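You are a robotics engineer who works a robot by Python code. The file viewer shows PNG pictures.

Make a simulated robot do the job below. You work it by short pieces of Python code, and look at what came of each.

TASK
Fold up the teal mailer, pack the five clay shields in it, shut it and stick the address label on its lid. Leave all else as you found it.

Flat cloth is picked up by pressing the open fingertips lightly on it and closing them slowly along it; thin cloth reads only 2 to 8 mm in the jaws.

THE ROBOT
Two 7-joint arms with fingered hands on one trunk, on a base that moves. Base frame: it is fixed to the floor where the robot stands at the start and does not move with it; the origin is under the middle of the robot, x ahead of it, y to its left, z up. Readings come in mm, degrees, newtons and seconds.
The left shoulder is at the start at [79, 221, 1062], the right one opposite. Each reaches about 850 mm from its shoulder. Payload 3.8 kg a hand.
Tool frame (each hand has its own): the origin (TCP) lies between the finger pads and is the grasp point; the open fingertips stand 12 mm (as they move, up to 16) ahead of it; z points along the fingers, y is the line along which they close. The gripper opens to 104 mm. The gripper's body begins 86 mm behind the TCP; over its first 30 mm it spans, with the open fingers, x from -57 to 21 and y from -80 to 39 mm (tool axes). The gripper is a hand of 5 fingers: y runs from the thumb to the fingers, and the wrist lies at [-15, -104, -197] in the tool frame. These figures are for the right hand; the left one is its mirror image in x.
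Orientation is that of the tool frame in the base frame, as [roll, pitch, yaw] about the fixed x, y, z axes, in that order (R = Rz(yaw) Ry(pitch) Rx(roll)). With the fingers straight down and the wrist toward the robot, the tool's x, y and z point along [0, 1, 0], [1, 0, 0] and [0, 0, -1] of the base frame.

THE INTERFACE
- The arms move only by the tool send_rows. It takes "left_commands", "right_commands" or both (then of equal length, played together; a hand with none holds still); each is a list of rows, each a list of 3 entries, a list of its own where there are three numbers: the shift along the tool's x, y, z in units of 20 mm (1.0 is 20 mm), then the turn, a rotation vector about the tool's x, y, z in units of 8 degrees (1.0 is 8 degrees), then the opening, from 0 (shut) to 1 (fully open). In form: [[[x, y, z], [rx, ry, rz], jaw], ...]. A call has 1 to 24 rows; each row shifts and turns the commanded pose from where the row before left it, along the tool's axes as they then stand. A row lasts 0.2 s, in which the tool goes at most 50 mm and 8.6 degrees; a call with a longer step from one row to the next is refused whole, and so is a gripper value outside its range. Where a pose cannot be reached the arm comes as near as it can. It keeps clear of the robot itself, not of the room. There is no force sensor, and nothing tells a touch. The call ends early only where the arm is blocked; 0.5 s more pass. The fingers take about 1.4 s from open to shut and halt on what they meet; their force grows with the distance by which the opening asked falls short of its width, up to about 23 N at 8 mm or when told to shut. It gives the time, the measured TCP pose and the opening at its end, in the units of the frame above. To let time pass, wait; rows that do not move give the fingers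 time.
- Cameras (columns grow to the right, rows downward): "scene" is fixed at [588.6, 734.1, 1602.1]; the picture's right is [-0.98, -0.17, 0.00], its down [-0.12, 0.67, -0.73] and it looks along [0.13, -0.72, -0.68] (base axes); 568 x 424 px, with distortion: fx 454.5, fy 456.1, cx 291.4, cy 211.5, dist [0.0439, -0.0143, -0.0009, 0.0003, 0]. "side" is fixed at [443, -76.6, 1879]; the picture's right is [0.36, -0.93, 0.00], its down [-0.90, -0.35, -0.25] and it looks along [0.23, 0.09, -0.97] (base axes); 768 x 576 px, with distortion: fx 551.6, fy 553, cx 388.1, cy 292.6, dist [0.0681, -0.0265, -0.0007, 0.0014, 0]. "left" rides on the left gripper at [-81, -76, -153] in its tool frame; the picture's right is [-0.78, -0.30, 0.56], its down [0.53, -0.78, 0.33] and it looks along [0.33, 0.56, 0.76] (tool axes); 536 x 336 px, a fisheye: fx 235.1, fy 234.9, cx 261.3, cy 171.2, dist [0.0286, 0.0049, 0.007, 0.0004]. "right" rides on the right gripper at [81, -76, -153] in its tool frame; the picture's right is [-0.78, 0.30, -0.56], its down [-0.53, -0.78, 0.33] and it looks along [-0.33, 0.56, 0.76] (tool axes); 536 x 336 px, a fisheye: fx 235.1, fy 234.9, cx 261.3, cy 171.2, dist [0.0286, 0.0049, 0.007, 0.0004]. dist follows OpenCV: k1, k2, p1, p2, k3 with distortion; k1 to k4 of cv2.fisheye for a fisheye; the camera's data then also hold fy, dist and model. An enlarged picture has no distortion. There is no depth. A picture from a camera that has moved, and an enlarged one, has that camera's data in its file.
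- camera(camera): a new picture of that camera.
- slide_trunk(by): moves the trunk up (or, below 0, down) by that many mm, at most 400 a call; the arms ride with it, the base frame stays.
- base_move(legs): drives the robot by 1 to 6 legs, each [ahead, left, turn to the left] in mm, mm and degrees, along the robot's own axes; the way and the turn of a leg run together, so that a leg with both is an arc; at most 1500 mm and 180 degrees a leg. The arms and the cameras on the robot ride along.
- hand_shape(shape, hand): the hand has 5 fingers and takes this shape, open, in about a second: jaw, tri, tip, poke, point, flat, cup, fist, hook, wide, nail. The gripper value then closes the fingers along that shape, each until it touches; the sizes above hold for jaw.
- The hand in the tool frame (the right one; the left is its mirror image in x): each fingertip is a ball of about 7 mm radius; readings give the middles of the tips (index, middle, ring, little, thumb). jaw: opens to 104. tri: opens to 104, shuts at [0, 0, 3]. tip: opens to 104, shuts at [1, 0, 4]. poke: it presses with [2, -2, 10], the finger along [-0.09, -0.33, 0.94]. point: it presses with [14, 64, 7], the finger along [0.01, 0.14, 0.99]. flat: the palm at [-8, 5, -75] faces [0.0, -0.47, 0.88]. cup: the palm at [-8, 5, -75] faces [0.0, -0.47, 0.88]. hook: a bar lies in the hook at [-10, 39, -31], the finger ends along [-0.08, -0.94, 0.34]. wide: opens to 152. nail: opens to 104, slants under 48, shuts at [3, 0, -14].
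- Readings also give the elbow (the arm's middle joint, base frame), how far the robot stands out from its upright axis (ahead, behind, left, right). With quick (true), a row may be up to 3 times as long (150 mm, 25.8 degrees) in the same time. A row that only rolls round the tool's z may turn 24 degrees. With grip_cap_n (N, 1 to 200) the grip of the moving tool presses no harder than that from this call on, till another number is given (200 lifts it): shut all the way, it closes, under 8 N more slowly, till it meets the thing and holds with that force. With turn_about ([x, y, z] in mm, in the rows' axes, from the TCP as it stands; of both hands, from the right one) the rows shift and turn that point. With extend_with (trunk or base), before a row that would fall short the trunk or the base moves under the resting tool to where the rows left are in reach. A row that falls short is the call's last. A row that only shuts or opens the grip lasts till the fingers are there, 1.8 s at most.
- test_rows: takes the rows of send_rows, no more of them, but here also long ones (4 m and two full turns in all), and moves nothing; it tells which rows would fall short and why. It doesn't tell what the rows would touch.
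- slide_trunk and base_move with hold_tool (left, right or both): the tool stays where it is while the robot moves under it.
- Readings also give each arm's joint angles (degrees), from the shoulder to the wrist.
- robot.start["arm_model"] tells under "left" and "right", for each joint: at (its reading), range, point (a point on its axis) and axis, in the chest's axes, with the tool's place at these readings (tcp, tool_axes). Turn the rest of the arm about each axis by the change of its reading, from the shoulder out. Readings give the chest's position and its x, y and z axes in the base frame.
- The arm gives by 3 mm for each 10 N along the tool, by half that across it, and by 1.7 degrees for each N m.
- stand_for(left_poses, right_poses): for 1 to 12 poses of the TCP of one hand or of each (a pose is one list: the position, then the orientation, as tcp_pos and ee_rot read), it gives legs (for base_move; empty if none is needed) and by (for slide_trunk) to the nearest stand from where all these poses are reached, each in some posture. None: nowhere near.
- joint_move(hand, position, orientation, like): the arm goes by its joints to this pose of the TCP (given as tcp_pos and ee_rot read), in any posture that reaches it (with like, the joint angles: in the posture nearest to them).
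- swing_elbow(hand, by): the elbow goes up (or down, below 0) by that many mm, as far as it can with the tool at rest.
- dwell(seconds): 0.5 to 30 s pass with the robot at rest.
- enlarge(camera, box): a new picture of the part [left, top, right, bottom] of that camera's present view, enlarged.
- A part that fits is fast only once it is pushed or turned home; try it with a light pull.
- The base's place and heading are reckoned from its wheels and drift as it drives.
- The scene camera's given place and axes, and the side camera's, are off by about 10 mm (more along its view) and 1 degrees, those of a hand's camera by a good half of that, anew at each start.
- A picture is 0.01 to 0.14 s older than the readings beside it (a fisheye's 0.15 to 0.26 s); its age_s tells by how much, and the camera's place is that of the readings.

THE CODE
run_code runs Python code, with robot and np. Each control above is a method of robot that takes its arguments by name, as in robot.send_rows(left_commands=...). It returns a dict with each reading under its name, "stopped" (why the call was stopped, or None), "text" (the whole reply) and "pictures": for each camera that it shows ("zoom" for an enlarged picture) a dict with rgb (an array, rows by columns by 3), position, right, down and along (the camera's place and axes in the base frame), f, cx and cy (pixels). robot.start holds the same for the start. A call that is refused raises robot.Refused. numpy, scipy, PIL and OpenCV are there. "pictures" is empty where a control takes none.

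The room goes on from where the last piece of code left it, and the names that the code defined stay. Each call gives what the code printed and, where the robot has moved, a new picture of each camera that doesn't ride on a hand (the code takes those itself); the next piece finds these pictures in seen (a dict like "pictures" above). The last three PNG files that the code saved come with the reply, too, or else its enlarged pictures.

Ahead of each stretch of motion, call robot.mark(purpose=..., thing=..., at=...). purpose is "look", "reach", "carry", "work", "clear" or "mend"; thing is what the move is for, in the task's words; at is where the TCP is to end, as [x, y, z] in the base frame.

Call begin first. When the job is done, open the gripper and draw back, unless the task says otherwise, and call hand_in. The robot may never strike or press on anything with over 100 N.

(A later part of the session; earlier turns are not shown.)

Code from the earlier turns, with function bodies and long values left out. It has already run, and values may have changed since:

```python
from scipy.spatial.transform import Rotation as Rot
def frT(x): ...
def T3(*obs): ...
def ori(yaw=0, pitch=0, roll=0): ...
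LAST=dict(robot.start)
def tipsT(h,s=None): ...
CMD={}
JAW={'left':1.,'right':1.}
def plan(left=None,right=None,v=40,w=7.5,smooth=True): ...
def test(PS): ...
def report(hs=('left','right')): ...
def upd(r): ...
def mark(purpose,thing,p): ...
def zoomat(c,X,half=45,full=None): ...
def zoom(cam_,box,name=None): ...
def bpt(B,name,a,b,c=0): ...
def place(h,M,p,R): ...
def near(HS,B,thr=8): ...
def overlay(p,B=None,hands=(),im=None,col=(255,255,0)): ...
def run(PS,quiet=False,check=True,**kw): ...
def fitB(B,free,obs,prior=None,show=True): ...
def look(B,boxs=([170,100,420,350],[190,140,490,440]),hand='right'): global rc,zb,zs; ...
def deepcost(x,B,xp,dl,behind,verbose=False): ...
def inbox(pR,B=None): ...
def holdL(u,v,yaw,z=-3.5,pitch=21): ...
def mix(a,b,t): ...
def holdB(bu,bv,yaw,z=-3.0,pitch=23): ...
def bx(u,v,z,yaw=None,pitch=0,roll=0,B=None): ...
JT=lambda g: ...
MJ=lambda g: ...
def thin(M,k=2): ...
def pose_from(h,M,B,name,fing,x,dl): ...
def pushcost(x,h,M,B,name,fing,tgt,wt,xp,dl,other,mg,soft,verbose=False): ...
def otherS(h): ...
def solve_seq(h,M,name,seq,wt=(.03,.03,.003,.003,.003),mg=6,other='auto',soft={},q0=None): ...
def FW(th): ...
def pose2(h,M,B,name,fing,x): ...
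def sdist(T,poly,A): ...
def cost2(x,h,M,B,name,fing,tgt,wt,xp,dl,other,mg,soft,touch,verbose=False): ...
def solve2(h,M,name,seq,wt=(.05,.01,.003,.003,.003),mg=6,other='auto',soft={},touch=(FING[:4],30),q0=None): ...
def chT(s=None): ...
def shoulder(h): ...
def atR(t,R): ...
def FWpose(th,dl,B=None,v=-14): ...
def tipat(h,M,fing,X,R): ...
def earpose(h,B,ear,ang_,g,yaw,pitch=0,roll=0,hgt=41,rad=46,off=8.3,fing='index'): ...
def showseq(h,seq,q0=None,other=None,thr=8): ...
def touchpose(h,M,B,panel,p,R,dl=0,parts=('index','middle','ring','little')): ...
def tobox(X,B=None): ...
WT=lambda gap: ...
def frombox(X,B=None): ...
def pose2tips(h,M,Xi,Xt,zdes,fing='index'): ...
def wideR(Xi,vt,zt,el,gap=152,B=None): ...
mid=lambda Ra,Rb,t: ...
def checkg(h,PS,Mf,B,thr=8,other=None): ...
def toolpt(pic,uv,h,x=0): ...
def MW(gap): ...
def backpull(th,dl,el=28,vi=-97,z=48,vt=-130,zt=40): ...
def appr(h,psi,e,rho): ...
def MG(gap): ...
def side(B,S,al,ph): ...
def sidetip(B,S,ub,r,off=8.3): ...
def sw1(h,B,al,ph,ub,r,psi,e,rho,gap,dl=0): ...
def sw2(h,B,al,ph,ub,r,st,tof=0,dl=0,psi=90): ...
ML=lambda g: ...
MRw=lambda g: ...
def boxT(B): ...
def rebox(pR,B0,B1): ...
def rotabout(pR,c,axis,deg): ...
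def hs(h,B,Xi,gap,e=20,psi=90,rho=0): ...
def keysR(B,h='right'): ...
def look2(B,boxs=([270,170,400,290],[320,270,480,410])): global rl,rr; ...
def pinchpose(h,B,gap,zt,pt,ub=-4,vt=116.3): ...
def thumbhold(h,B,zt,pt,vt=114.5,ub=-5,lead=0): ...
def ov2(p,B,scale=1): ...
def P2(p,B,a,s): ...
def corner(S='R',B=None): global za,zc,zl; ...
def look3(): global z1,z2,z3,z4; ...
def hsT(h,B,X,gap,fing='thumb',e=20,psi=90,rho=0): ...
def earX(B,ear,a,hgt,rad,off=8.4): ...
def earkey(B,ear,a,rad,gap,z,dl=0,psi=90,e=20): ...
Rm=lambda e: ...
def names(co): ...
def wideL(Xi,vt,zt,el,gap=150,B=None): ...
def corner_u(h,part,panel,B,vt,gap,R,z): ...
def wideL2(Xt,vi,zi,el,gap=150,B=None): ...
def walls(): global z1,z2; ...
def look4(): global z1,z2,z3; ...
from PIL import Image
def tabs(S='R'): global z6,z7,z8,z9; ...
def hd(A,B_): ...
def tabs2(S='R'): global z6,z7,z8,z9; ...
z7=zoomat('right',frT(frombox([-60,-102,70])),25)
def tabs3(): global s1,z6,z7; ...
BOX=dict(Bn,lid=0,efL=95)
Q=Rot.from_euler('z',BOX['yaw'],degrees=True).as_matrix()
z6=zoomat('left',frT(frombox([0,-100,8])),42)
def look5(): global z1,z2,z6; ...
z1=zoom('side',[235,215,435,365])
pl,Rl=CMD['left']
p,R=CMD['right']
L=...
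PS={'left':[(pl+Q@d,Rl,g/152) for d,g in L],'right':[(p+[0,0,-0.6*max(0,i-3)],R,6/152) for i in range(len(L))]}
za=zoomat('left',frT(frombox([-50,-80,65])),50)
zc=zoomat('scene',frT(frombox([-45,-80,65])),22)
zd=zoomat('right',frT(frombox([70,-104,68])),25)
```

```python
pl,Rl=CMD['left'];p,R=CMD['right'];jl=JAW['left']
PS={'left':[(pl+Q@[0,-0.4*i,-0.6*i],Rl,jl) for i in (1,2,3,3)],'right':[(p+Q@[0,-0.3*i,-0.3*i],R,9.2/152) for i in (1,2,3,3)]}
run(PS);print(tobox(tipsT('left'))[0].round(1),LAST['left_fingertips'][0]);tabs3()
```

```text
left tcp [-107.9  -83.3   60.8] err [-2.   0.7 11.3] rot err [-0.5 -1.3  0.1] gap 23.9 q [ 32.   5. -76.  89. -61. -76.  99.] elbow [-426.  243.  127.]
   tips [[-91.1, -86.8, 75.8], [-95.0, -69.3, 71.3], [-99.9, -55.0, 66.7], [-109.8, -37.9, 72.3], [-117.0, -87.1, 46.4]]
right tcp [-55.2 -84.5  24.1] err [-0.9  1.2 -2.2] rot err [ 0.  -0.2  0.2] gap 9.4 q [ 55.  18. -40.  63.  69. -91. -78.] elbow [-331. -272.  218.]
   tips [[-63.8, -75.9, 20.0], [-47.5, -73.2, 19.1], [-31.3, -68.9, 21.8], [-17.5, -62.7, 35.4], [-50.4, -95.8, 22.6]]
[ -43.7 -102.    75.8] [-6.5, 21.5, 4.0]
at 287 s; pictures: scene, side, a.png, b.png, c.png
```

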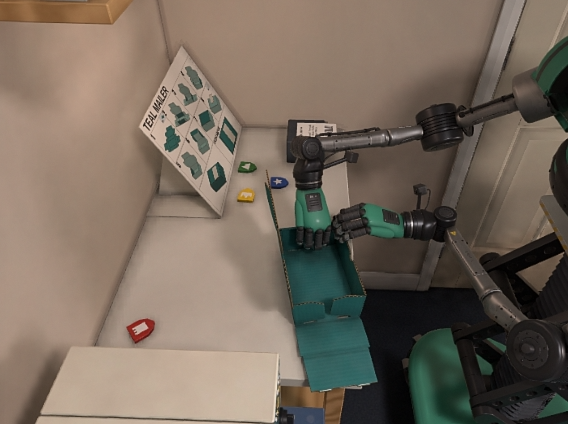

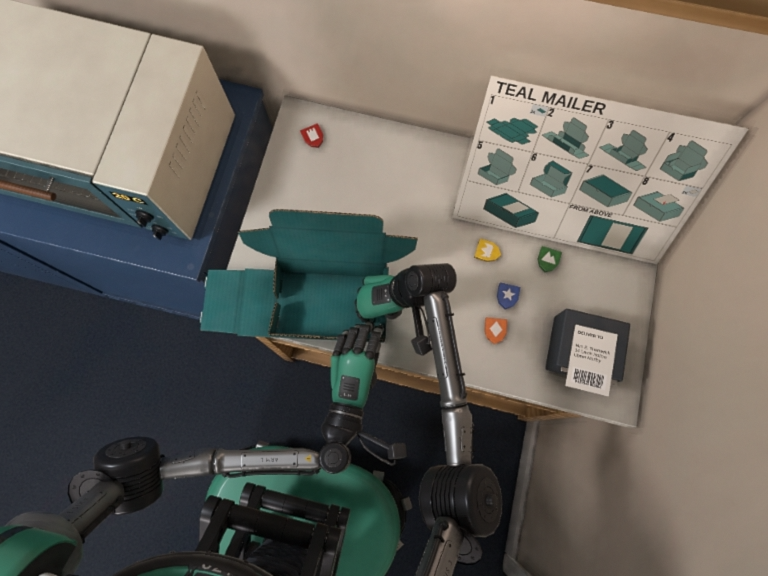

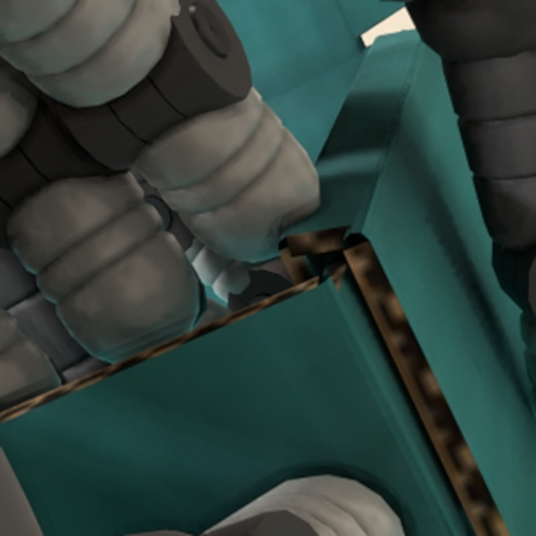

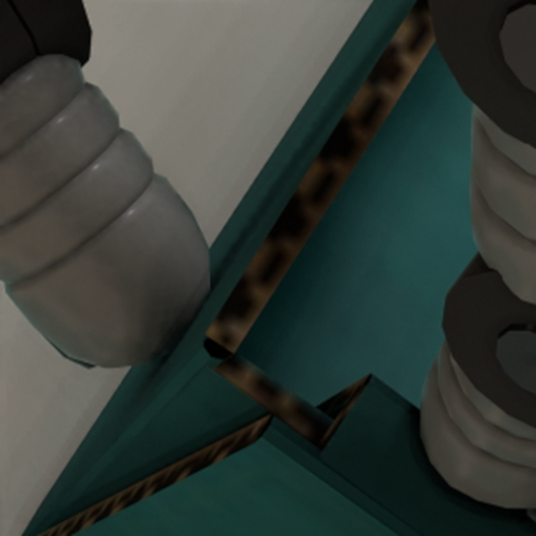

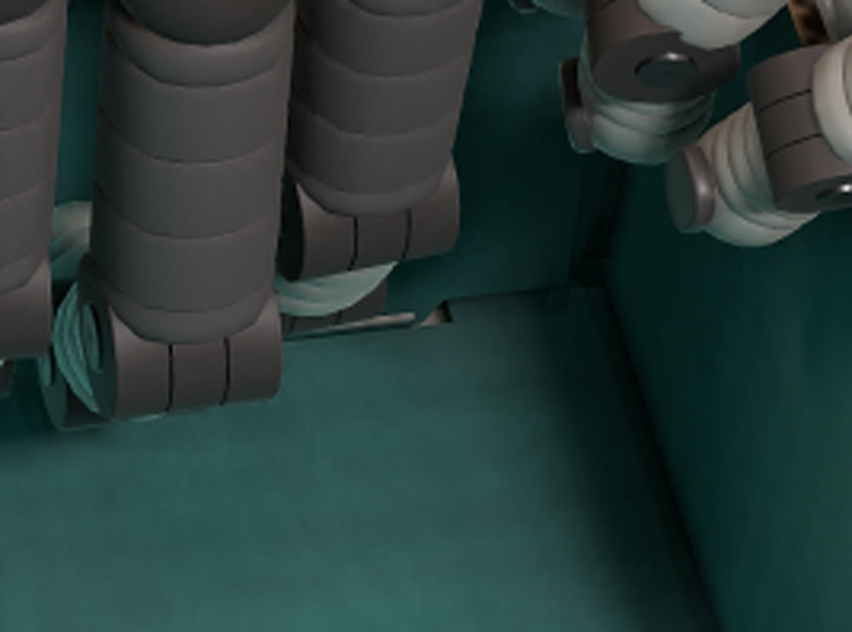

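```python
for n,a,b in [('A',(287,236),(371,374)),('B',(347,226),(319,452)),('outer',(372,246),(262,430)),('front',(322,283),(206,337))]:
    X,e=T3((z6,*a),(z7,*b));print(n,tobox(X).round(1),np.round(e,1))
print(LAST['left_fingertips'],tobox(tipsT('left')).round(1))
z1=zoom('side',[235,215,435,365]);Image.fromarray(overlay(z1,dict(BOX,back=89))).save('a.png')
zc=zoomat('scene',frT(frombox([15,-100,10])),24);Image.fromarray(zc['rgb']).resize((1136,842),Image.LANCZOS).save('b.png')
za=zoomat('left',frT(frombox([-40,-104,35])),60);Image.fromarray(za['rgb']).resize((800,800),Image.LANCZOS).save('c.png')
```

```text
A [[ -50.2 -103.5   70.1]] [0.4 0.4]
B [[ -50.2 -109.5   68.4]] [0.9 0.9]
outer [[ -54.2 -110.8   66.7]] [0.2 0.2]
front [[ -61.2 -107.    66.8]] [0.7 0.7]
[[-6.5, 21.5, 4.0], [11.7, 18.2, 2.3], [26.7, 13.8, 0.2], [42.9, 14.4, -12.4], [-1.0, -17.3, 2.2]] [[ -43.7 -102.    75.8]
 [ -44.2  -84.    71.3]
 [ -46.2  -69.    66.7]
 [ -52.6  -50.4   72.3]
 [ -69.3  -97.2   46.4]]
at 287 s; pictures: a.png, b.png, c.png
```

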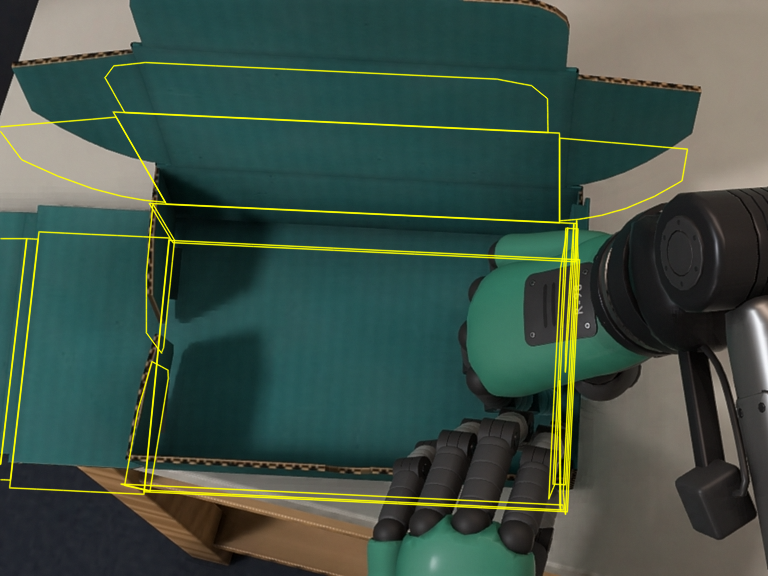

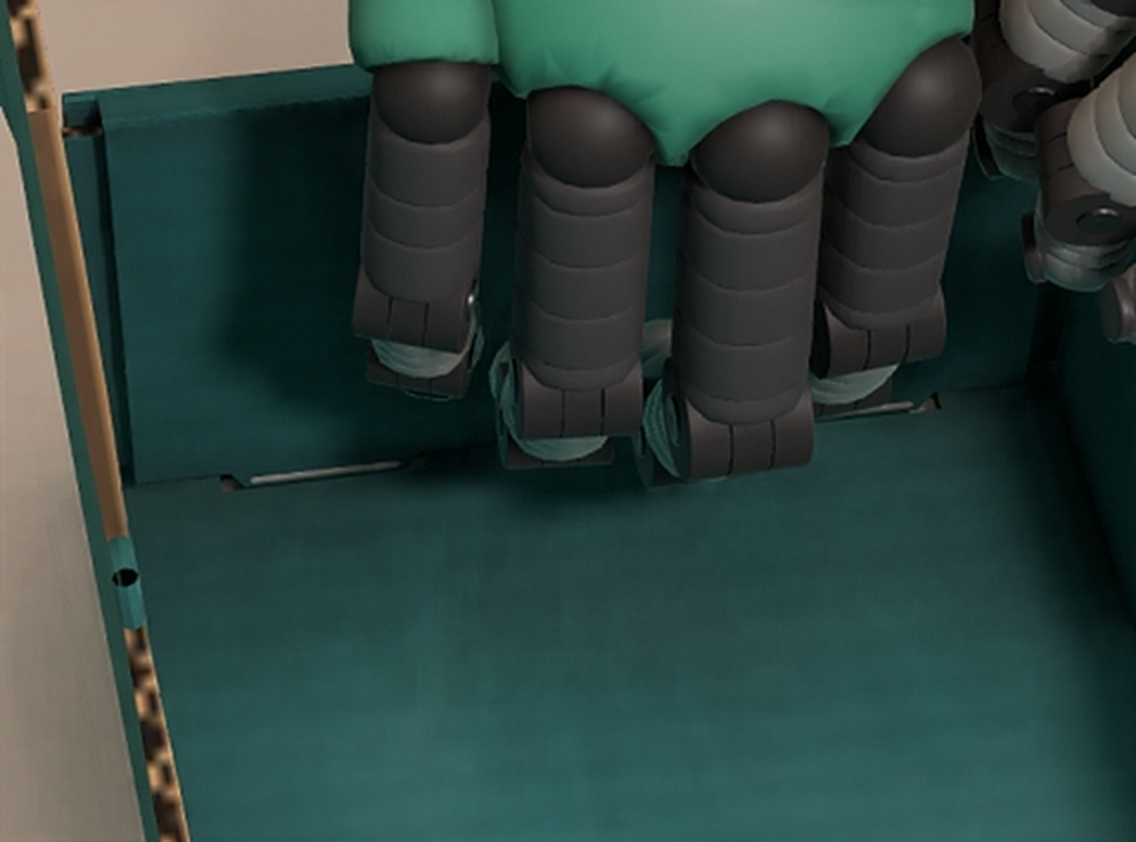

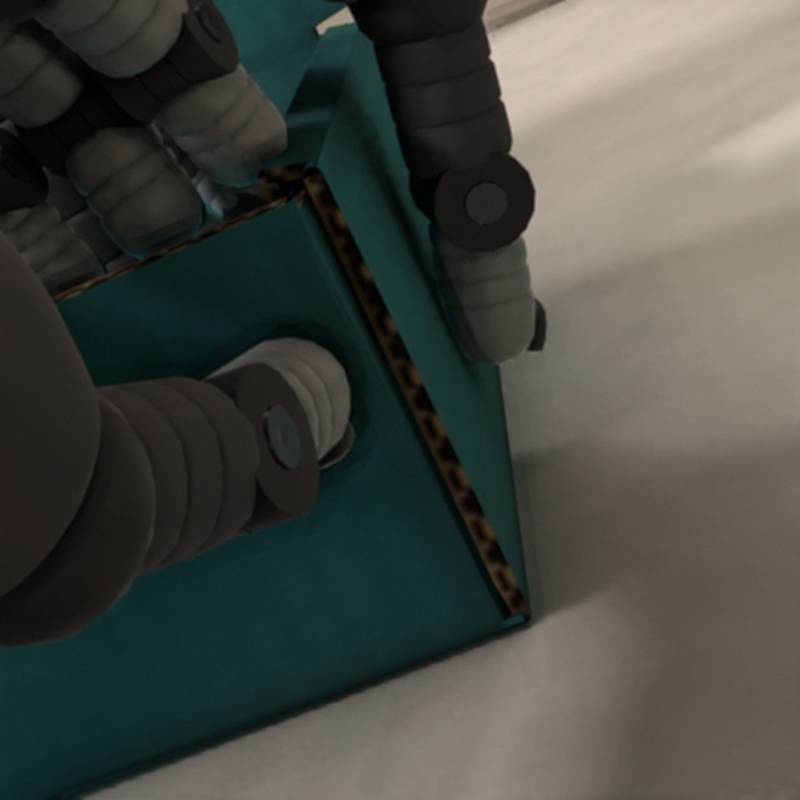

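```python
pl,Rl=CMD['left'];jl=JAW['left']
PS={'left':[(pl+Q@[-0.25*d,0,d],Rl,jl) for d in (5,10,15,20)]}
run(PS);report(['right']);print(tobox(tipsT('left'))[0].round(1),LAST['left_fingertips'][0]);tabs3()
zc=zoomat('scene',frT(frombox([15,-100,10])),24);Image.fromarray(zc['rgb']).resize((1136,842),Image.LANCZOS).save('c.png')
```

```text
left tcp [-109.2  -84.7   70.7] err [1.7 0.3 1.2] rot err [-0.   0.2 -0.2] gap 25.3 q [ 32.   6. -75.  92. -59. -77.  95.] elbow [-424.  246.  127.]
   tips [[-93.6, -87.7, 83.1], [-94.3, -71.3, 81.3], [-97.6, -55.6, 81.1], [-105.3, -38.5, 88.8], [-120.8, -88.0, 55.7]]
right tcp [-52.1 -84.   25.1] err [ 2.3  1.7 -1.2] rot err [ 0.1 -0.2  0.2] gap 8.6 q [ 55.  18. -40.  63.  69. -91. -79.] elbow [-327. -269.  218.]
   tips [[-60.3, -75.2, 19.2], [-44.3, -72.7, 20.1], [-28.0, -67.1, 23.3], [-14.3, -62.2, 36.4], [-47.8, -94.1, 23.7]]
[ -46.3 -102.4   83.1] [-5.5, 19.0, 4.1]
at 289 s; pictures: scene, side, a.png, b.png, c.png
```

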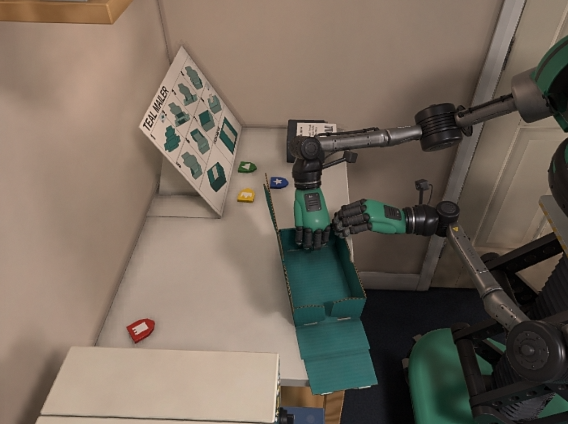

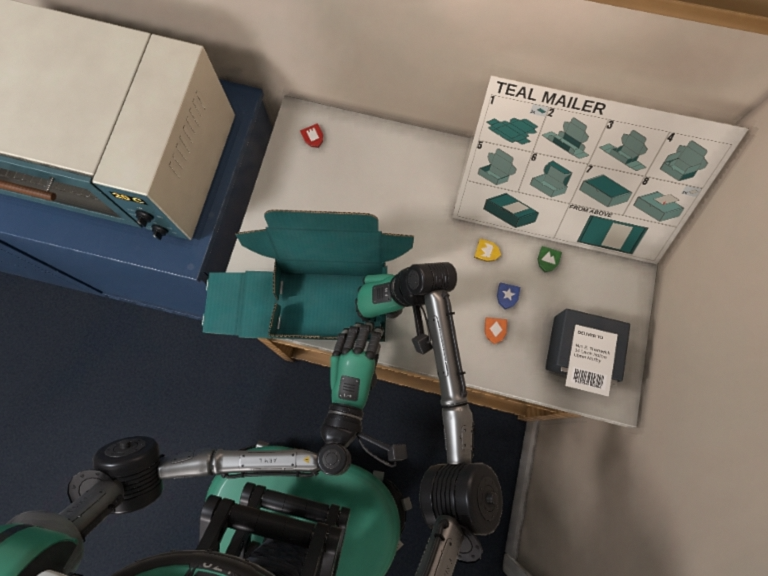

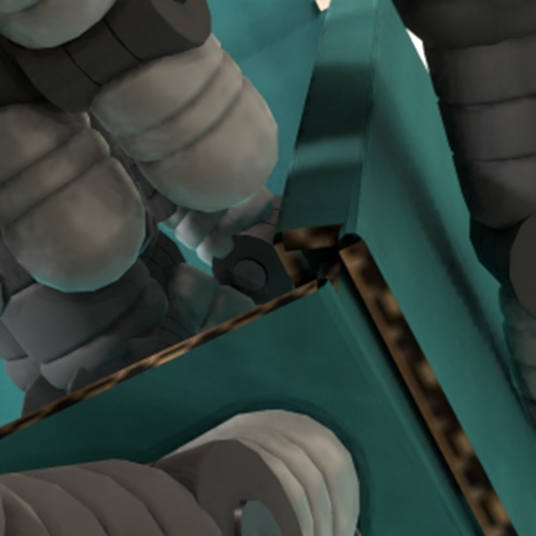

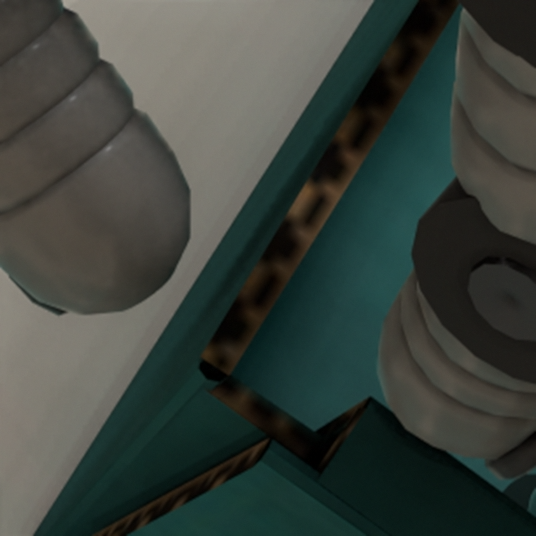

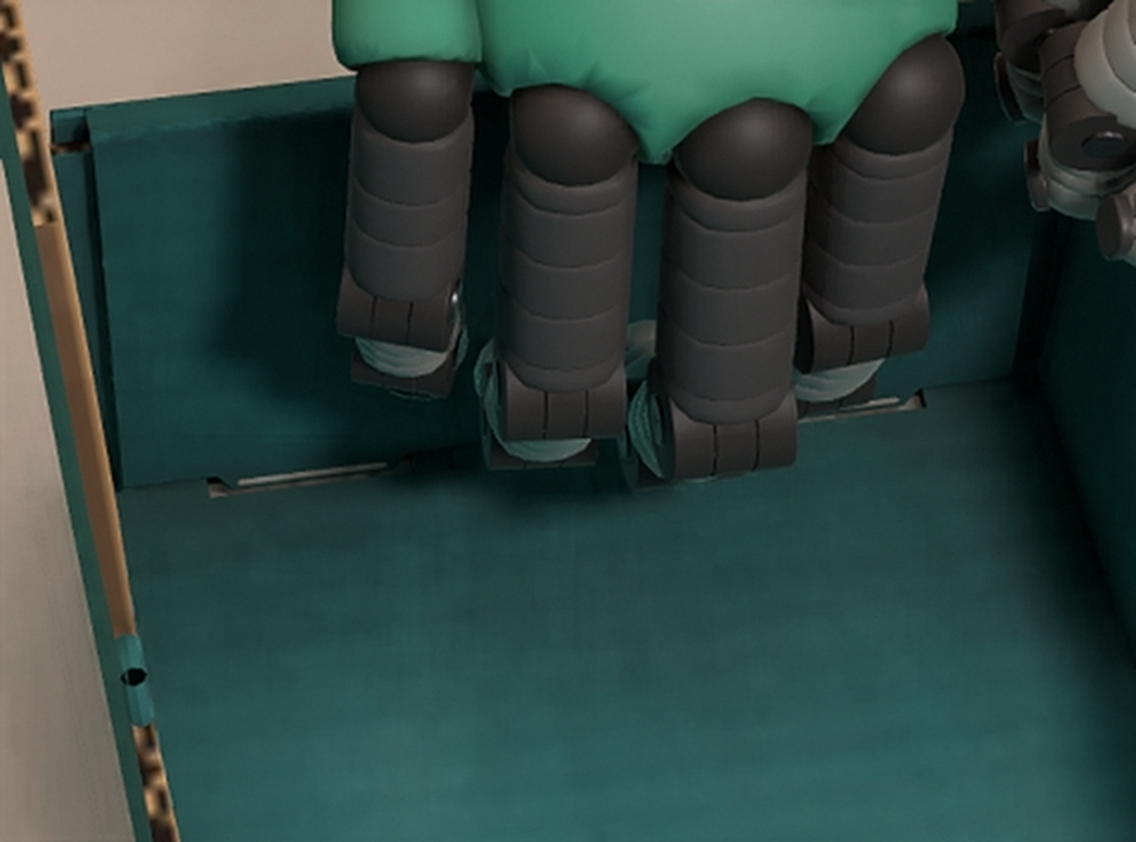

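```python
p,R=CMD['right']
run({'right':[(p+Q@[0,0.7,0],R,13/152),(p+Q@[0,1.4,0],R,17/152),(p+Q@[0,1.4,0],R,17/152)]});print(tobox(tipsT('right')).round(1));tabs3()
zc=zoomat('scene',frT(frombox([15,-100,10])),24);Image.fromarray(zc['rgb']).resize((1136,842),Image.LANCZOS).save('c.png')
```

```text
right tcp [-55.6 -83.9  25.9] err [-1.   0.5 -0.4] rot err [ 0.  -0.2  0.2] gap 18.0 q [ 55.  18. -40.  64.  69. -91. -78.] elbow [-332. -269.  217.]
   tips [[-65.0, -71.8, 20.0], [-48.4, -66.5, 21.6], [-32.6, -61.8, 23.9], [-20.5, -54.4, 35.6], [-50.4, -99.2, 25.6]]
[[ -15.2  -92.3   20. ]
 [   2.1  -90.4   21.6]
 [  18.5  -88.8   23.9]
 [  31.8  -83.9   35.6]
 [  -6.3 -122.    25.6]]
at 292 s; pictures: scene, side, a.png, b.png, c.png
```

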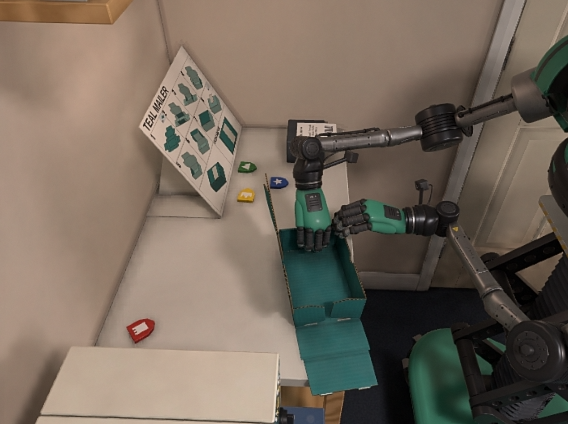

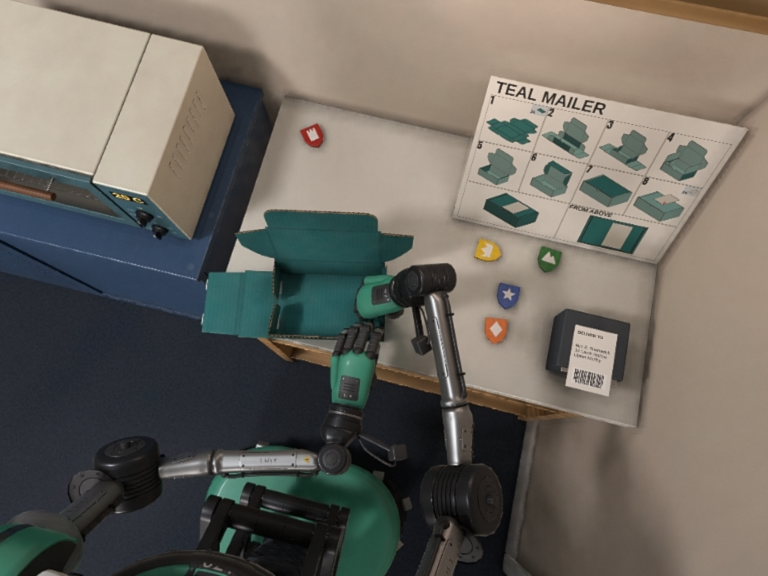

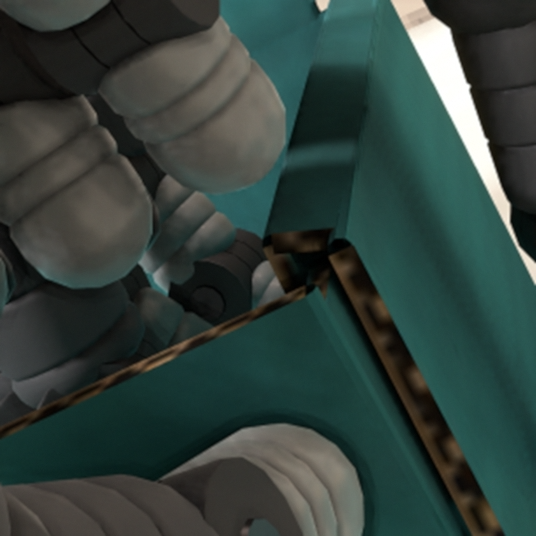

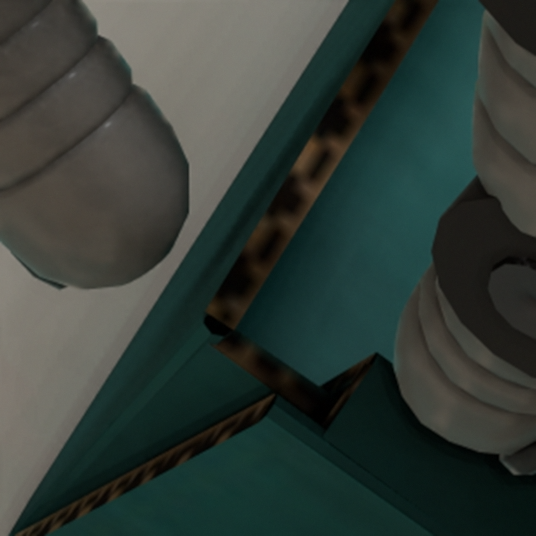

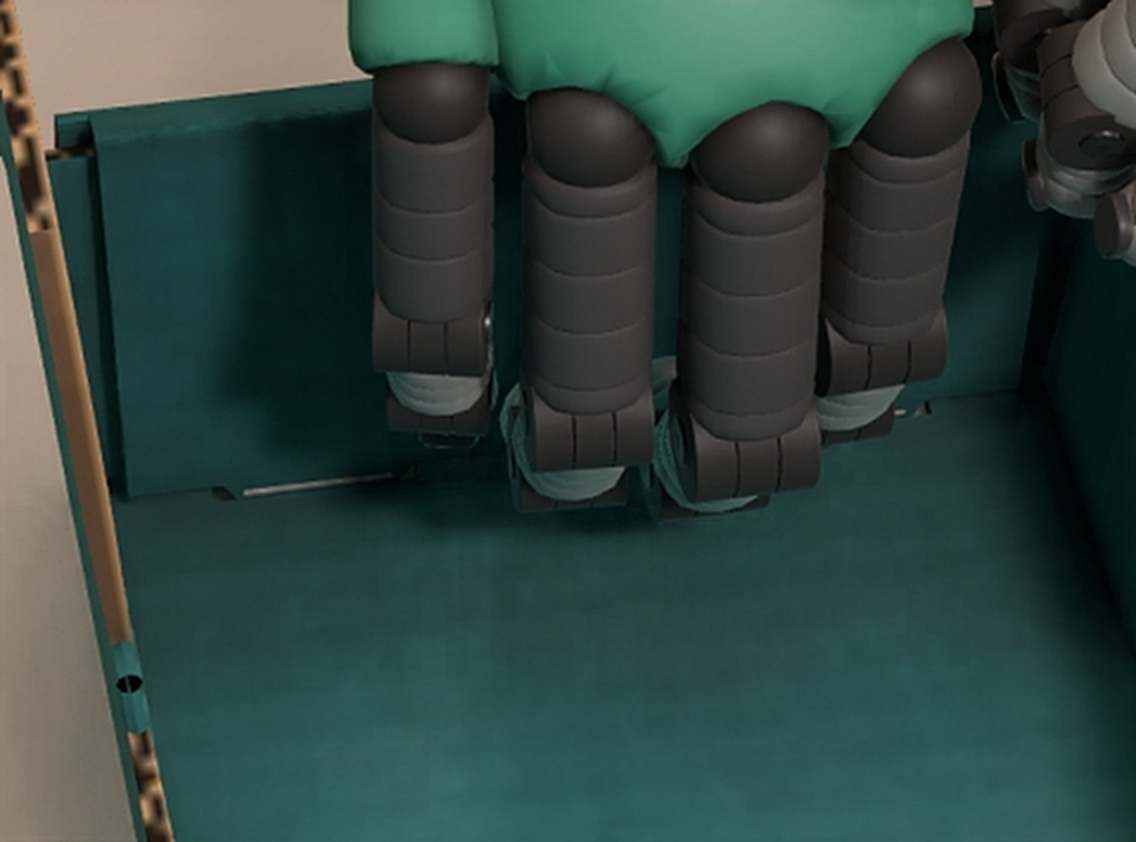

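```python
z1=zoom('side',[235,205,435,355]);z2=zoom('side',[235,245,325,365]);z3=zoom('scene',[285,270,400,345])
Image.fromarray(z1['rgb']).save('a.png');Image.fromarray(z2['rgb']).save('b.png');Image.fromarray(z3['rgb']).resize((1136,842),Image.LANCZOS).save('c.png')
for n,a,b in [('A',(272,233),(377,353)),('B',(332,229),(326,430)),('outer',(350,246),(272,411)),('front',(308,291),(206,314))]:
    X,e=T3((z6,*a),(z7,*b));print(n,tobox(X).round(1),X.round(1),np.round(e,1))
```

```text
A [[ -50.5 -102.3   70.6]] [-97.7 -88.5  70.6] [0.4 0.4]
B [[ -50.2 -108.1   68.2]] [-96.3 -94.1  68.2] [0.9 0.9]
outer [[ -54.1 -109.3   67.1]] [-99.9 -96.   67.1] [0.6 0.6]
front [[ -61.9 -105.7   66.9]] [-108.1  -94.    66.9] [0.9 0.9]
at 292 s; pictures: a.png, b.png, c.png
```

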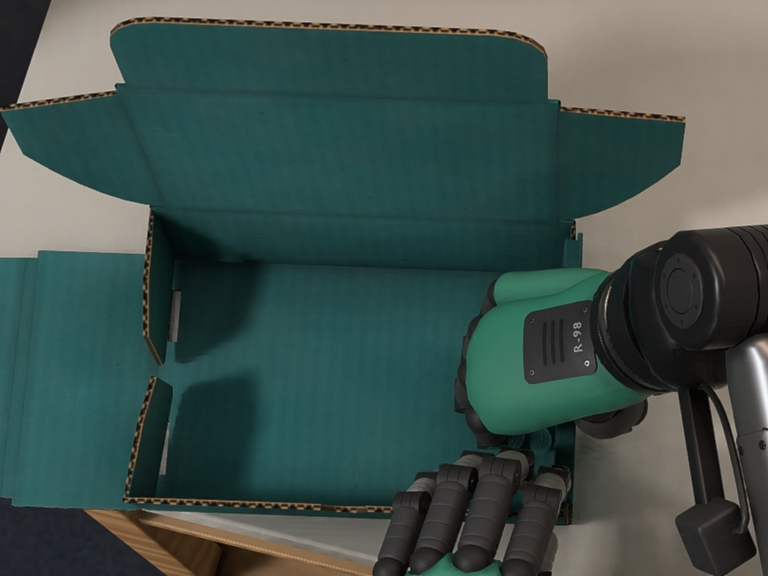

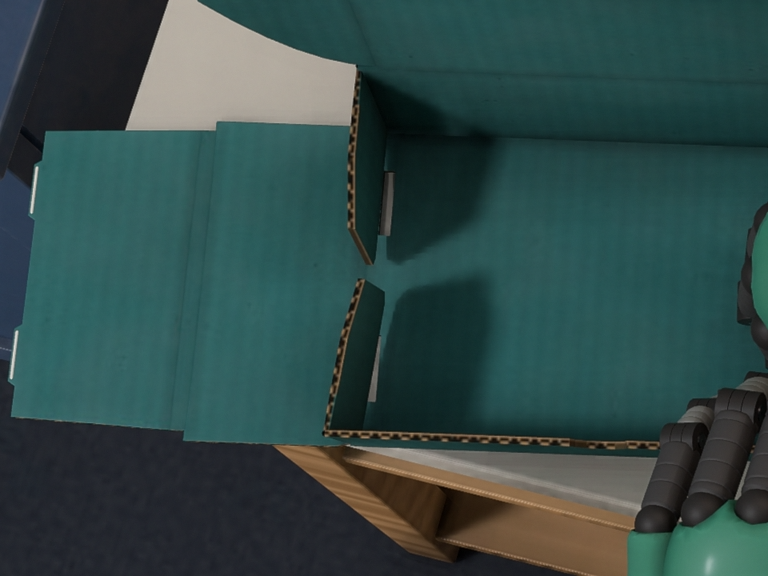

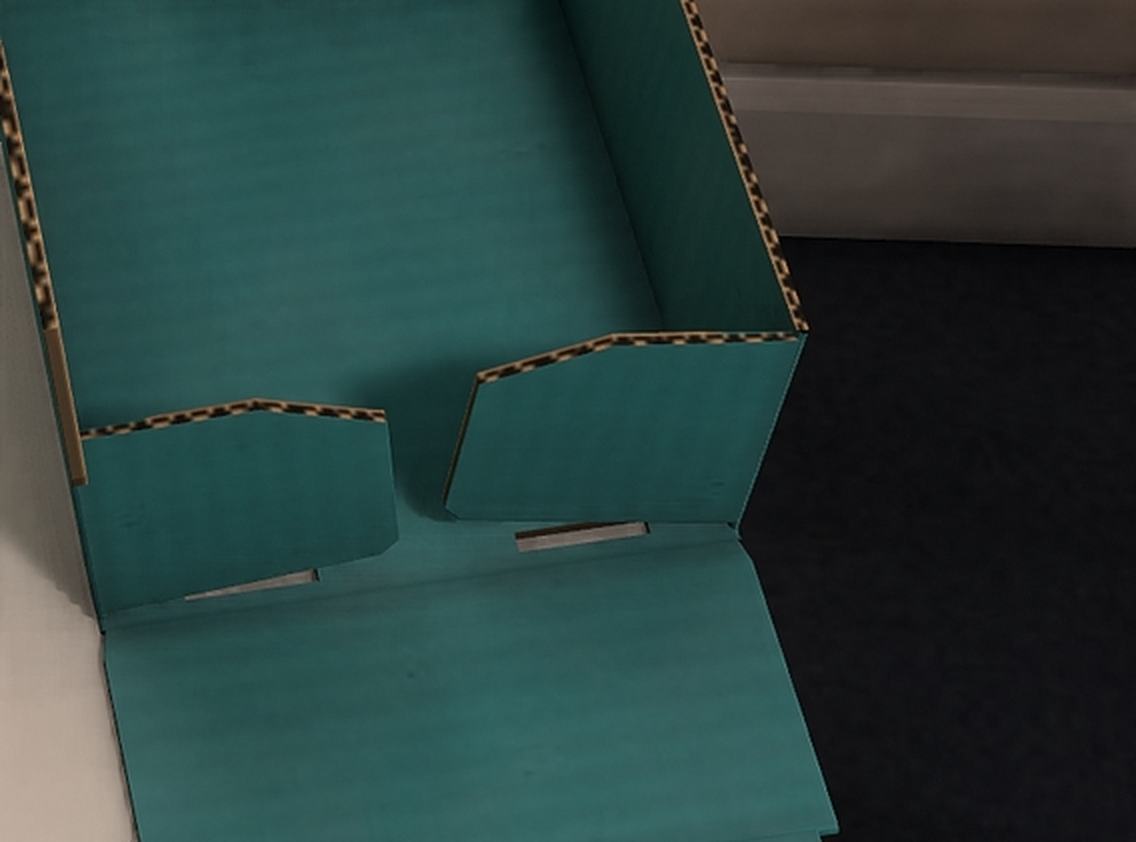

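```python
obs=[(z2,'front',-133.2,106,326,433),(z2,'inL',61,247.5,46,131),(z2,'inL',-61,247.5,12,416),(z2,'outL',-68,176.5,184,441),(z2,'outL',68,176.5,217,122),(z2,'back',133.5,106,358,68),
 (z1,'tuck',263.5,92.5,127,88),(z1,'lid',263.5,-97.5,559,103),(z1,'tuck',324.5,-72,497,32),(z1,'tuck',324.5,72,148,21),(z1,'back',133.5,-106,575,221),(z1,'outR',-68,-108,571,523),
 (z2,'ebL',129.5,142,352,222),(z2,'ebL',115.5,168,371,263),(z2,'efL',-129.5,142,345,327),(z2,'efL',-115.5,168,361,281),
 (z3,'ebL',129.5,142,256/2,404/2),(z3,'efL',-129.5,142,613/2,339/2),(z3,'front',-133.2,106,805/2,331/2),(z3,'ebL',115.5,168,385/2,415/2),(z3,'efL',-115.5,168,478/2,378/2)]
Bn=fitB(dict(BOX,yaw=10.5,u=-56,v=23),['u','v','yaw','front','back','lid','ebL','efL'],obs,prior={'lid':2})
BOX=dict(Bn,lid=0,outR=90,spR=69,inR=110);Q=Rot.from_euler('z',BOX['yaw'],degrees=True).as_matrix();BR=BOX
print('A',tobox([-97.7,-88.5,70.6]),'ear corner',tobox(bpt(BOX,'ebL',129.5,142)),T3((z2,352,222),(z3,128,202))[0].round(1),bpt(BOX,'ebL',129.5,142).round(1))
print(tobox(tipsT('left')).round(1),tobox(tipsT('right')).round(1))
Xi=tobox(bpt(BOX,'ebL',129.4,141))[0]+[0,0,7.3];print(Xi)
for zt,vt,psi in ((52,98,0),(56,98,0),(48,98,0)):
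    Xt=np.array([-(66.7+1.25+zt*np.tan(np.radians(90-BOX['front']))+9.5),vt,zt]);g=np.linalg.norm(Xi-Xt)-15.3
    M=MG(g);p,R=pose2tips('left',M,frombox(Xi),frombox(Xt),[0,0,-1]);print(round(g,1),Xt);showseq('left',[(p,R,M,BOX)],q0=[30,40,-50,100,10,-60,30],thr=10)
```

```text
{'u': -54.5, 'v': 24.6, 'yaw': 12.2, 'front': 82.9, 'back': 86.2, 'lid': -2.8, 'ebL': 94.2, 'efL': 96.4} res [ -0.5   0.2   0.1   0.4   0.7   0.8   0.7  -0.4  -0.1  -0.3  -1.2   1.2   0.1   0.3  -0.2  -0.4   0.2   0.1   0.5   0.1   0.    1.1  -0.5  -0.5   1.7 -24.7  -3.9 -11.6  -0.4   5.4   0.6  -1.    0.3
  -0.3   0.8   0.1  -0.9   0.9   0.2  -0.5  -0.5   0.3]
A [[ -66.1 -101.5   70.6]] ear corner [[ 34.5 102.8  66.1]] [-53.2 127.8  54.1] [-42.4 132.4  66.1]
[[ -61.8 -101.7   82.9]
 [ -59.   -85.5   81.1]
 [ -59.   -69.4   80.9]
 [ -62.9  -51.1   88.6]
 [ -88.5  -96.3   55.5]] [[ -30.7  -92.    20. ]
 [ -13.3  -90.4   21.6]
 [   3.2  -89.1   23.9]
 [  16.6  -84.4   35.6]
 [ -22.2 -121.9   25.6]]
[ 35.5 102.9  73.2]
106.1 [-83.9  98.   52. ]
[-100.  121.   65.] [ 19.  13. -35. 115. -19. -89.  50.] e 0 d 384 oth None {'thumb/front': -4.5, 'index/ebL': -1.2, 'thumb/efL': 0.0, 'middle/ebL': 9.9}
105.9 [-84.4  98.   56. ]
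[-100.  121.   67.] [ 22.  14. -36. 115. -16. -91.  51.] e 0 d 385 oth None {'thumb/front': -3.3, 'index/ebL': -1.2, 'thumb/efL': 1.0, 'middle/ebL': 9.9}
106.3 [-83.4  98.   48. ]
[-100.  121.   63.] [ 17.  12. -35. 115. -22. -87.  50.] e 0 d 383 oth None {'thumb/front': -5.7, 'index/ebL': -1.2, 'thumb/efL': -0.8, 'middle/ebL': 9.9}
at 292 s; pictures: none, as the robot has not moved
```

```python
obs[12:16]=[(z2,'ebL',115.5,168,351,226),(z2,'ebL',74,168,371,263),(z2,'efL',-115.5,168,361,281)]
Bn=fitB(dict(BOX,yaw=10.5,u=-56,v=23),['u','v','yaw','front','back','lid','ebL','efL'],obs,prior={'lid':1})
BOX=dict(Bn,lid=0,outR=90,spR=69,inR=110);Q=Rot.from_euler('z',BOX['yaw'],degrees=True).as_matrix();BR=BOX
print('A',tobox([-97.7,-88.5,70.6]),'ear corner',tobox(bpt(BOX,'ebL',129.5,142)))
print(tobox(tipsT('right')).round(1))
Image.fromarray(overlay(z1,BOX)).save('a.png');Image.fromarray(overlay(z2,BOX)).save('b.png');Image.fromarray(overlay(z3,BOX)).resize((1136,842),Image.LANCZOS).save('c.png')
```

```text
{'u': -55.0, 'v': 24.5, 'yaw': 12.1, 'front': 82.9, 'back': 84.3, 'lid': -0.3, 'ebL': 91.4, 'efL': 96.4} res [-0.7  0.5  0.2  0.5  0.6  0.8  0.5 -0.2 -0.  -0.1 -0.9 -0.6  0.3 -0.2 -0.  -0.5  0.3  0.5  0.7  0.2  0.2 -0.2 -0.7  0.3  0.8  1.4  0.1  0.6  0.5 -0.6 -1.1  0.8  1.1  0.2 -0.6  1.  -0.4  1.1 -0.1
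  0.3]
A [[ -65.4 -101.6   70.6]] ear corner [[ 36.6 104.6  67.1]]
[[ -29.9  -92.1   20. ]
 [ -12.6  -90.4   21.6]
 [   3.8  -89.1   23.9]
 [  17.2  -84.4   35.6]
 [ -21.4 -121.9   25.6]]
at 292 s; pictures: a.png, b.png, c.png
```

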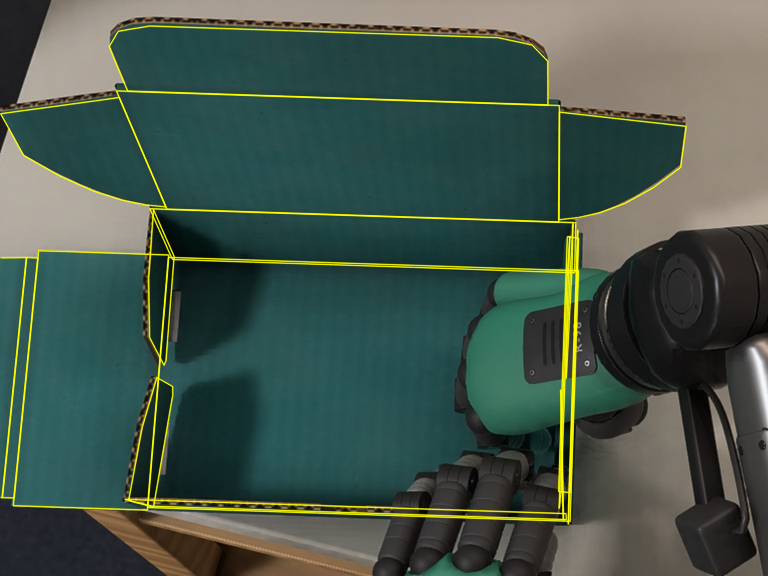

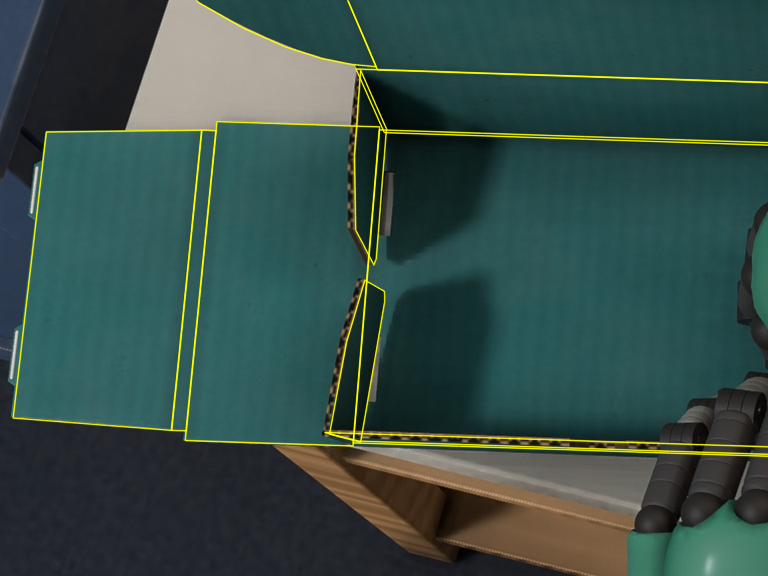

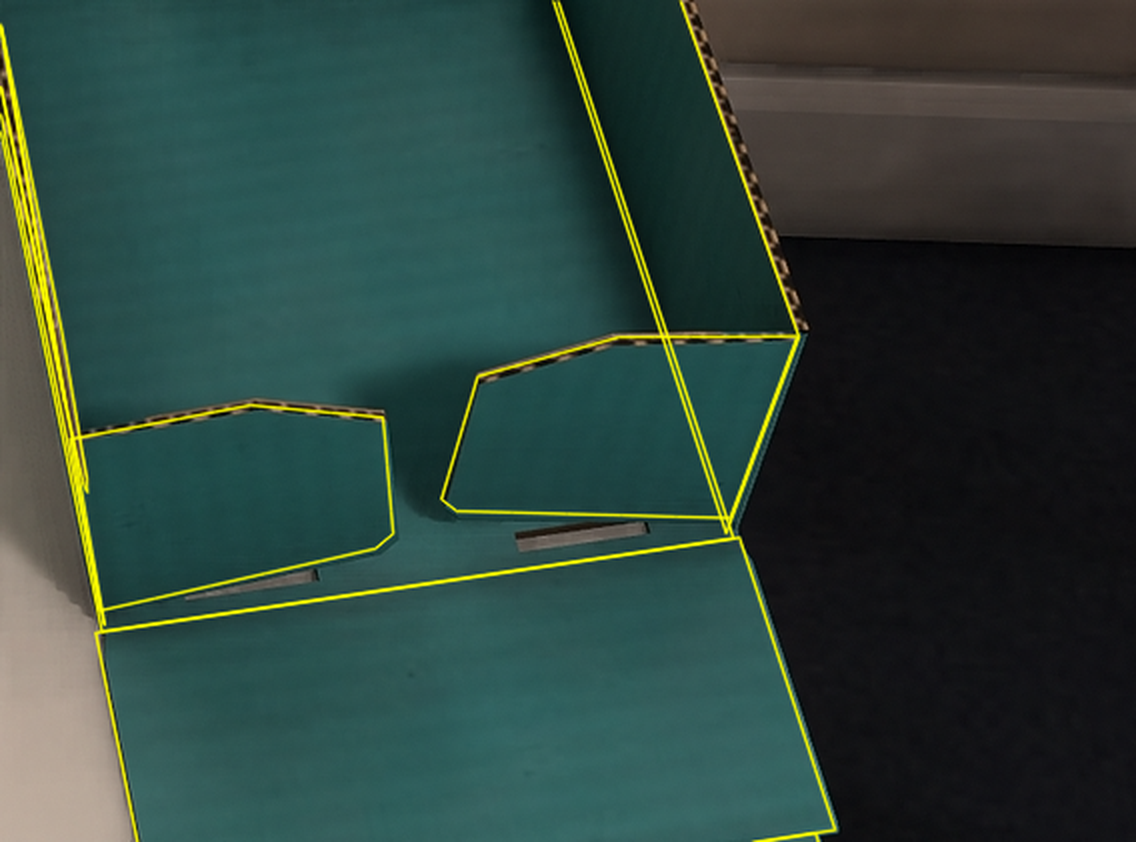

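```python
Xi=np.array([36.5,104.8,74.4]);Xt=np.array([-89,98,56.]);gL=np.linalg.norm(Xi-Xt)-15.0
ML_=MG(gL);pe,Re=pose2tips('left',ML_,frombox(Xi),frombox(Xt),[0,0,-1]);print(gL,near(place('left',ML_,pe,Re),BOX,12),tobox(place('left',ML_,pe,Re)['thumb'][-1,:3]))
pl,Rl=CMD['left'];p,R=CMD['right']
kl=[(pl+Q@[-8,6,16],Rl,34/152,16),(frombox([-72,-40,108]),mid(Rl,Re,.25),60/152,42),(frombox([-48,45,112]),mid(Rl,Re,.7),95/152,42),(pe+Q@[-2,-6,26],Re,gL/152,35),(pe+[0,0,4],Re,gL/152,16)]
Rr=ori(BOX['yaw']+90,3);pr,_=tipat('right',MG(18),'middle',frombox([0,-102.3,83]),Rr)
kr=[(p+Q@[2,0,14],R,18/152,14),(p+Q@[5,-1,48],mid(R,Rr,.2),18/152,25),(pr+Q@[-2,7,3],mid(R,Rr,.7),18/152,18),(pr,Rr,18/152,8)]
PS=plan(left=kl,right=kr)
checkg('left',PS,MRw,BOX,9);checkg('right',PS,MRw,BOX,9);test(PS)
print([round(hd(place('left',MRw(a[2]),*a[:2]),place('right',MRw(b[2]),*b[:2]))) for a,b in zip(PS['left'],PS['right'])])
```

```text
112.02381666443502 {'index/ebL': -1.0, 'thumb/front': 0.2, 'thumb/efL': 3.8, 'middle/ebL': 10.2} [[-89.2  98.   56. ]]
left 10 rows {'thumb/front': (1.8, 9), 'index/ebL': (3.0, 9), 'thumb/efL': (5.2, 9)}
right 10 rows {'index/inR': (1.5, 0), 'index/spR': (1.8, 5), 'middle/inR': (2.0, 0), 'middle/spR': (2.2, 5), 'index/efR': (2.7, 4), 'middle/efR': (2.8, 3), 'ring/inR': (4.2, 0), 'ring/spR': (5.0, 4), 'index/outR': (6.4, 9), 'middle/outR': (6.4, 9), 'thumb/outR': (6.9, 0), 'ring/ebR': (6.9, 3), 'thumb/spR': (8.1, 4), 'little/inR': (8.2, 0), 'little/spR': (8.7, 3)}
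left 10 rows: every row is in reach
left fingertips at the last pose, as now bent (base frame): [[605.0, 199.0, 871.0], [597.0, 214.0, 872.0], [590.0, 229.0, 874.0], [584.0, 244.0, 887.0], [568.0, 189.0, 867.0]]
right 10 rows: every row is in reach
right fingertips at the last pose, as now bent (base frame): [[660.0, 5.0, 882.0], [676.0, 10.0, 883.0], [692.0, 17.0, 886.0], [705.0, 22.0, 899.0], [677.0, -22.0, 881.0]]
[11, 9, 6, 32, 57, 85, 121, 118, 119, 119]
at 292 s; pictures: scene, side
```

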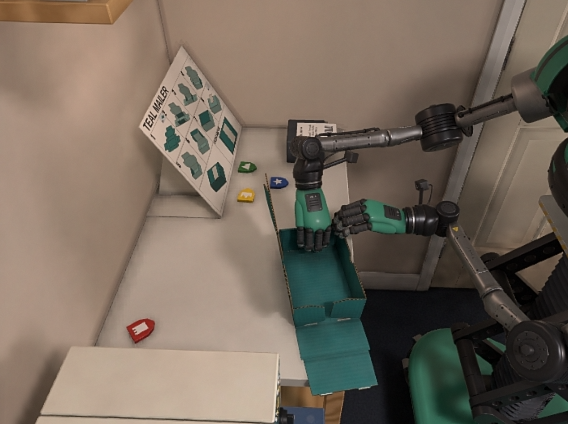

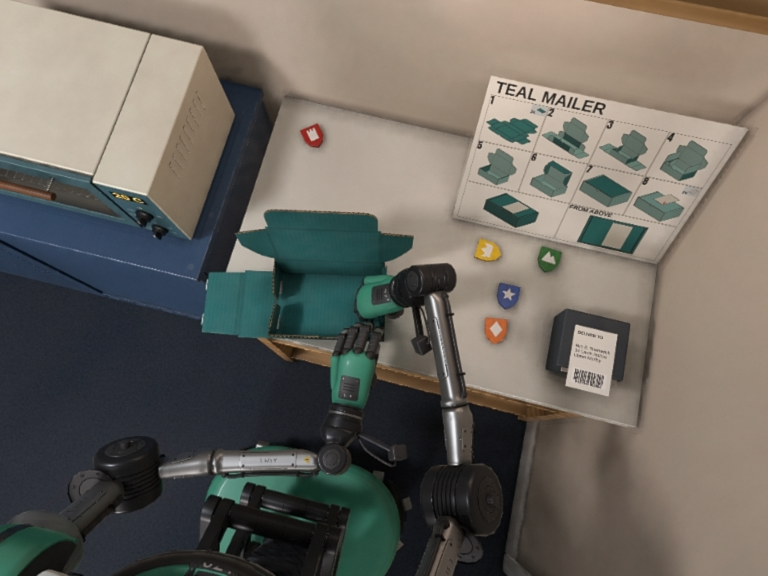

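```python
kl[0]=(pl+Q@[-16,6,16],Rl,34/152,18);kl[1]=(frombox([-86,-40,108]),mid(Rl,Re,.25),60/152,42)
kr[0]=(p+Q@[2,1.5,14],R,18/152,14);kr[1]=(p+Q@[5,1,48],mid(R,Rr,.2),18/152,25)
PS=plan(left=kl,right=kr)
print([round(hd(place('left',MRw(a[2]),*a[:2]),place('right',MRw(b[2]),*b[:2]))) for a,b in zip(PS['left'],PS['right'])])
mark('reach','left back ear and top of the right double wall',kl[-1][0])
run(PS,grip_cap_n=200)
print(tobox(tipsT('left')).round(1),tobox(tipsT('right')).round(1))
def v3():
    global za,z7,z1
    za=zoomat('left',frT(frombox([30,105,68])),36);z7=zoomat('right',frT(frombox([-30,-102,70])),45);z1=zoom('side',[235,205,435,355])
    Image.fromarray(overlay(za,BOX)).resize((800,800),Image.LANCZOS).save('a.png');Image.fromarray(z7['rgb']).resize((800,800),Image.LANCZOS).save('b.png');Image.fromarray(overlay(z1,BOX)).save('c.png')
v3()
```

```text
[14, 20, 14, 30, 54, 82, 120, 118, 119, 119]
left tcp [-101.4  119.6   70.7] err [ 1.2 -1.5  0.1] rot err [ 0.  -0.1 -0.1] gap 120.4 q [ 28.  21. -43. 115.  -9. -94.  60.] elbow [-433.  332.  136.]
   tips [[-40.8, 132.5, 81.2], [-46.3, 149.3, 78.8], [-50.8, 165.4, 82.2], [-63.2, 177.1, 99.5], [-164.4, 98.4, 61.8]]
right tcp [-39.5 -92.6  85.4] err [ 1.4  1.  -0.8] rot err [ 0.  -0.2  0.1] gap 18.9 q [ 58.  19. -32.  60.  77. -96. -79.] elbow [-321. -275.  234.]
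   tips [[-48.7, -79.4, 82.3], [-31.7, -74.4, 82.3], [-15.8, -71.3, 86.4], [-2.9, -66.6, 98.7], [-36.1, -109.5, 81.6]]
[[ 36.4 102.6  81.2]
 [ 34.6 120.2  78.8]
 [ 33.6 136.9  82.2]
 [ 23.9 150.9  99.5]
 [-91.6  95.1  61.8]] [[ -15.6 -102.9   82.3]
 [   2.1 -101.6   82.3]
 [  18.3 -101.9   86.4]
 [  31.8 -100.    98.7]
 [  -9.6 -135.1   81.6]]
at 295 s; pictures: scene, side, a.png, b.png, c.png
```

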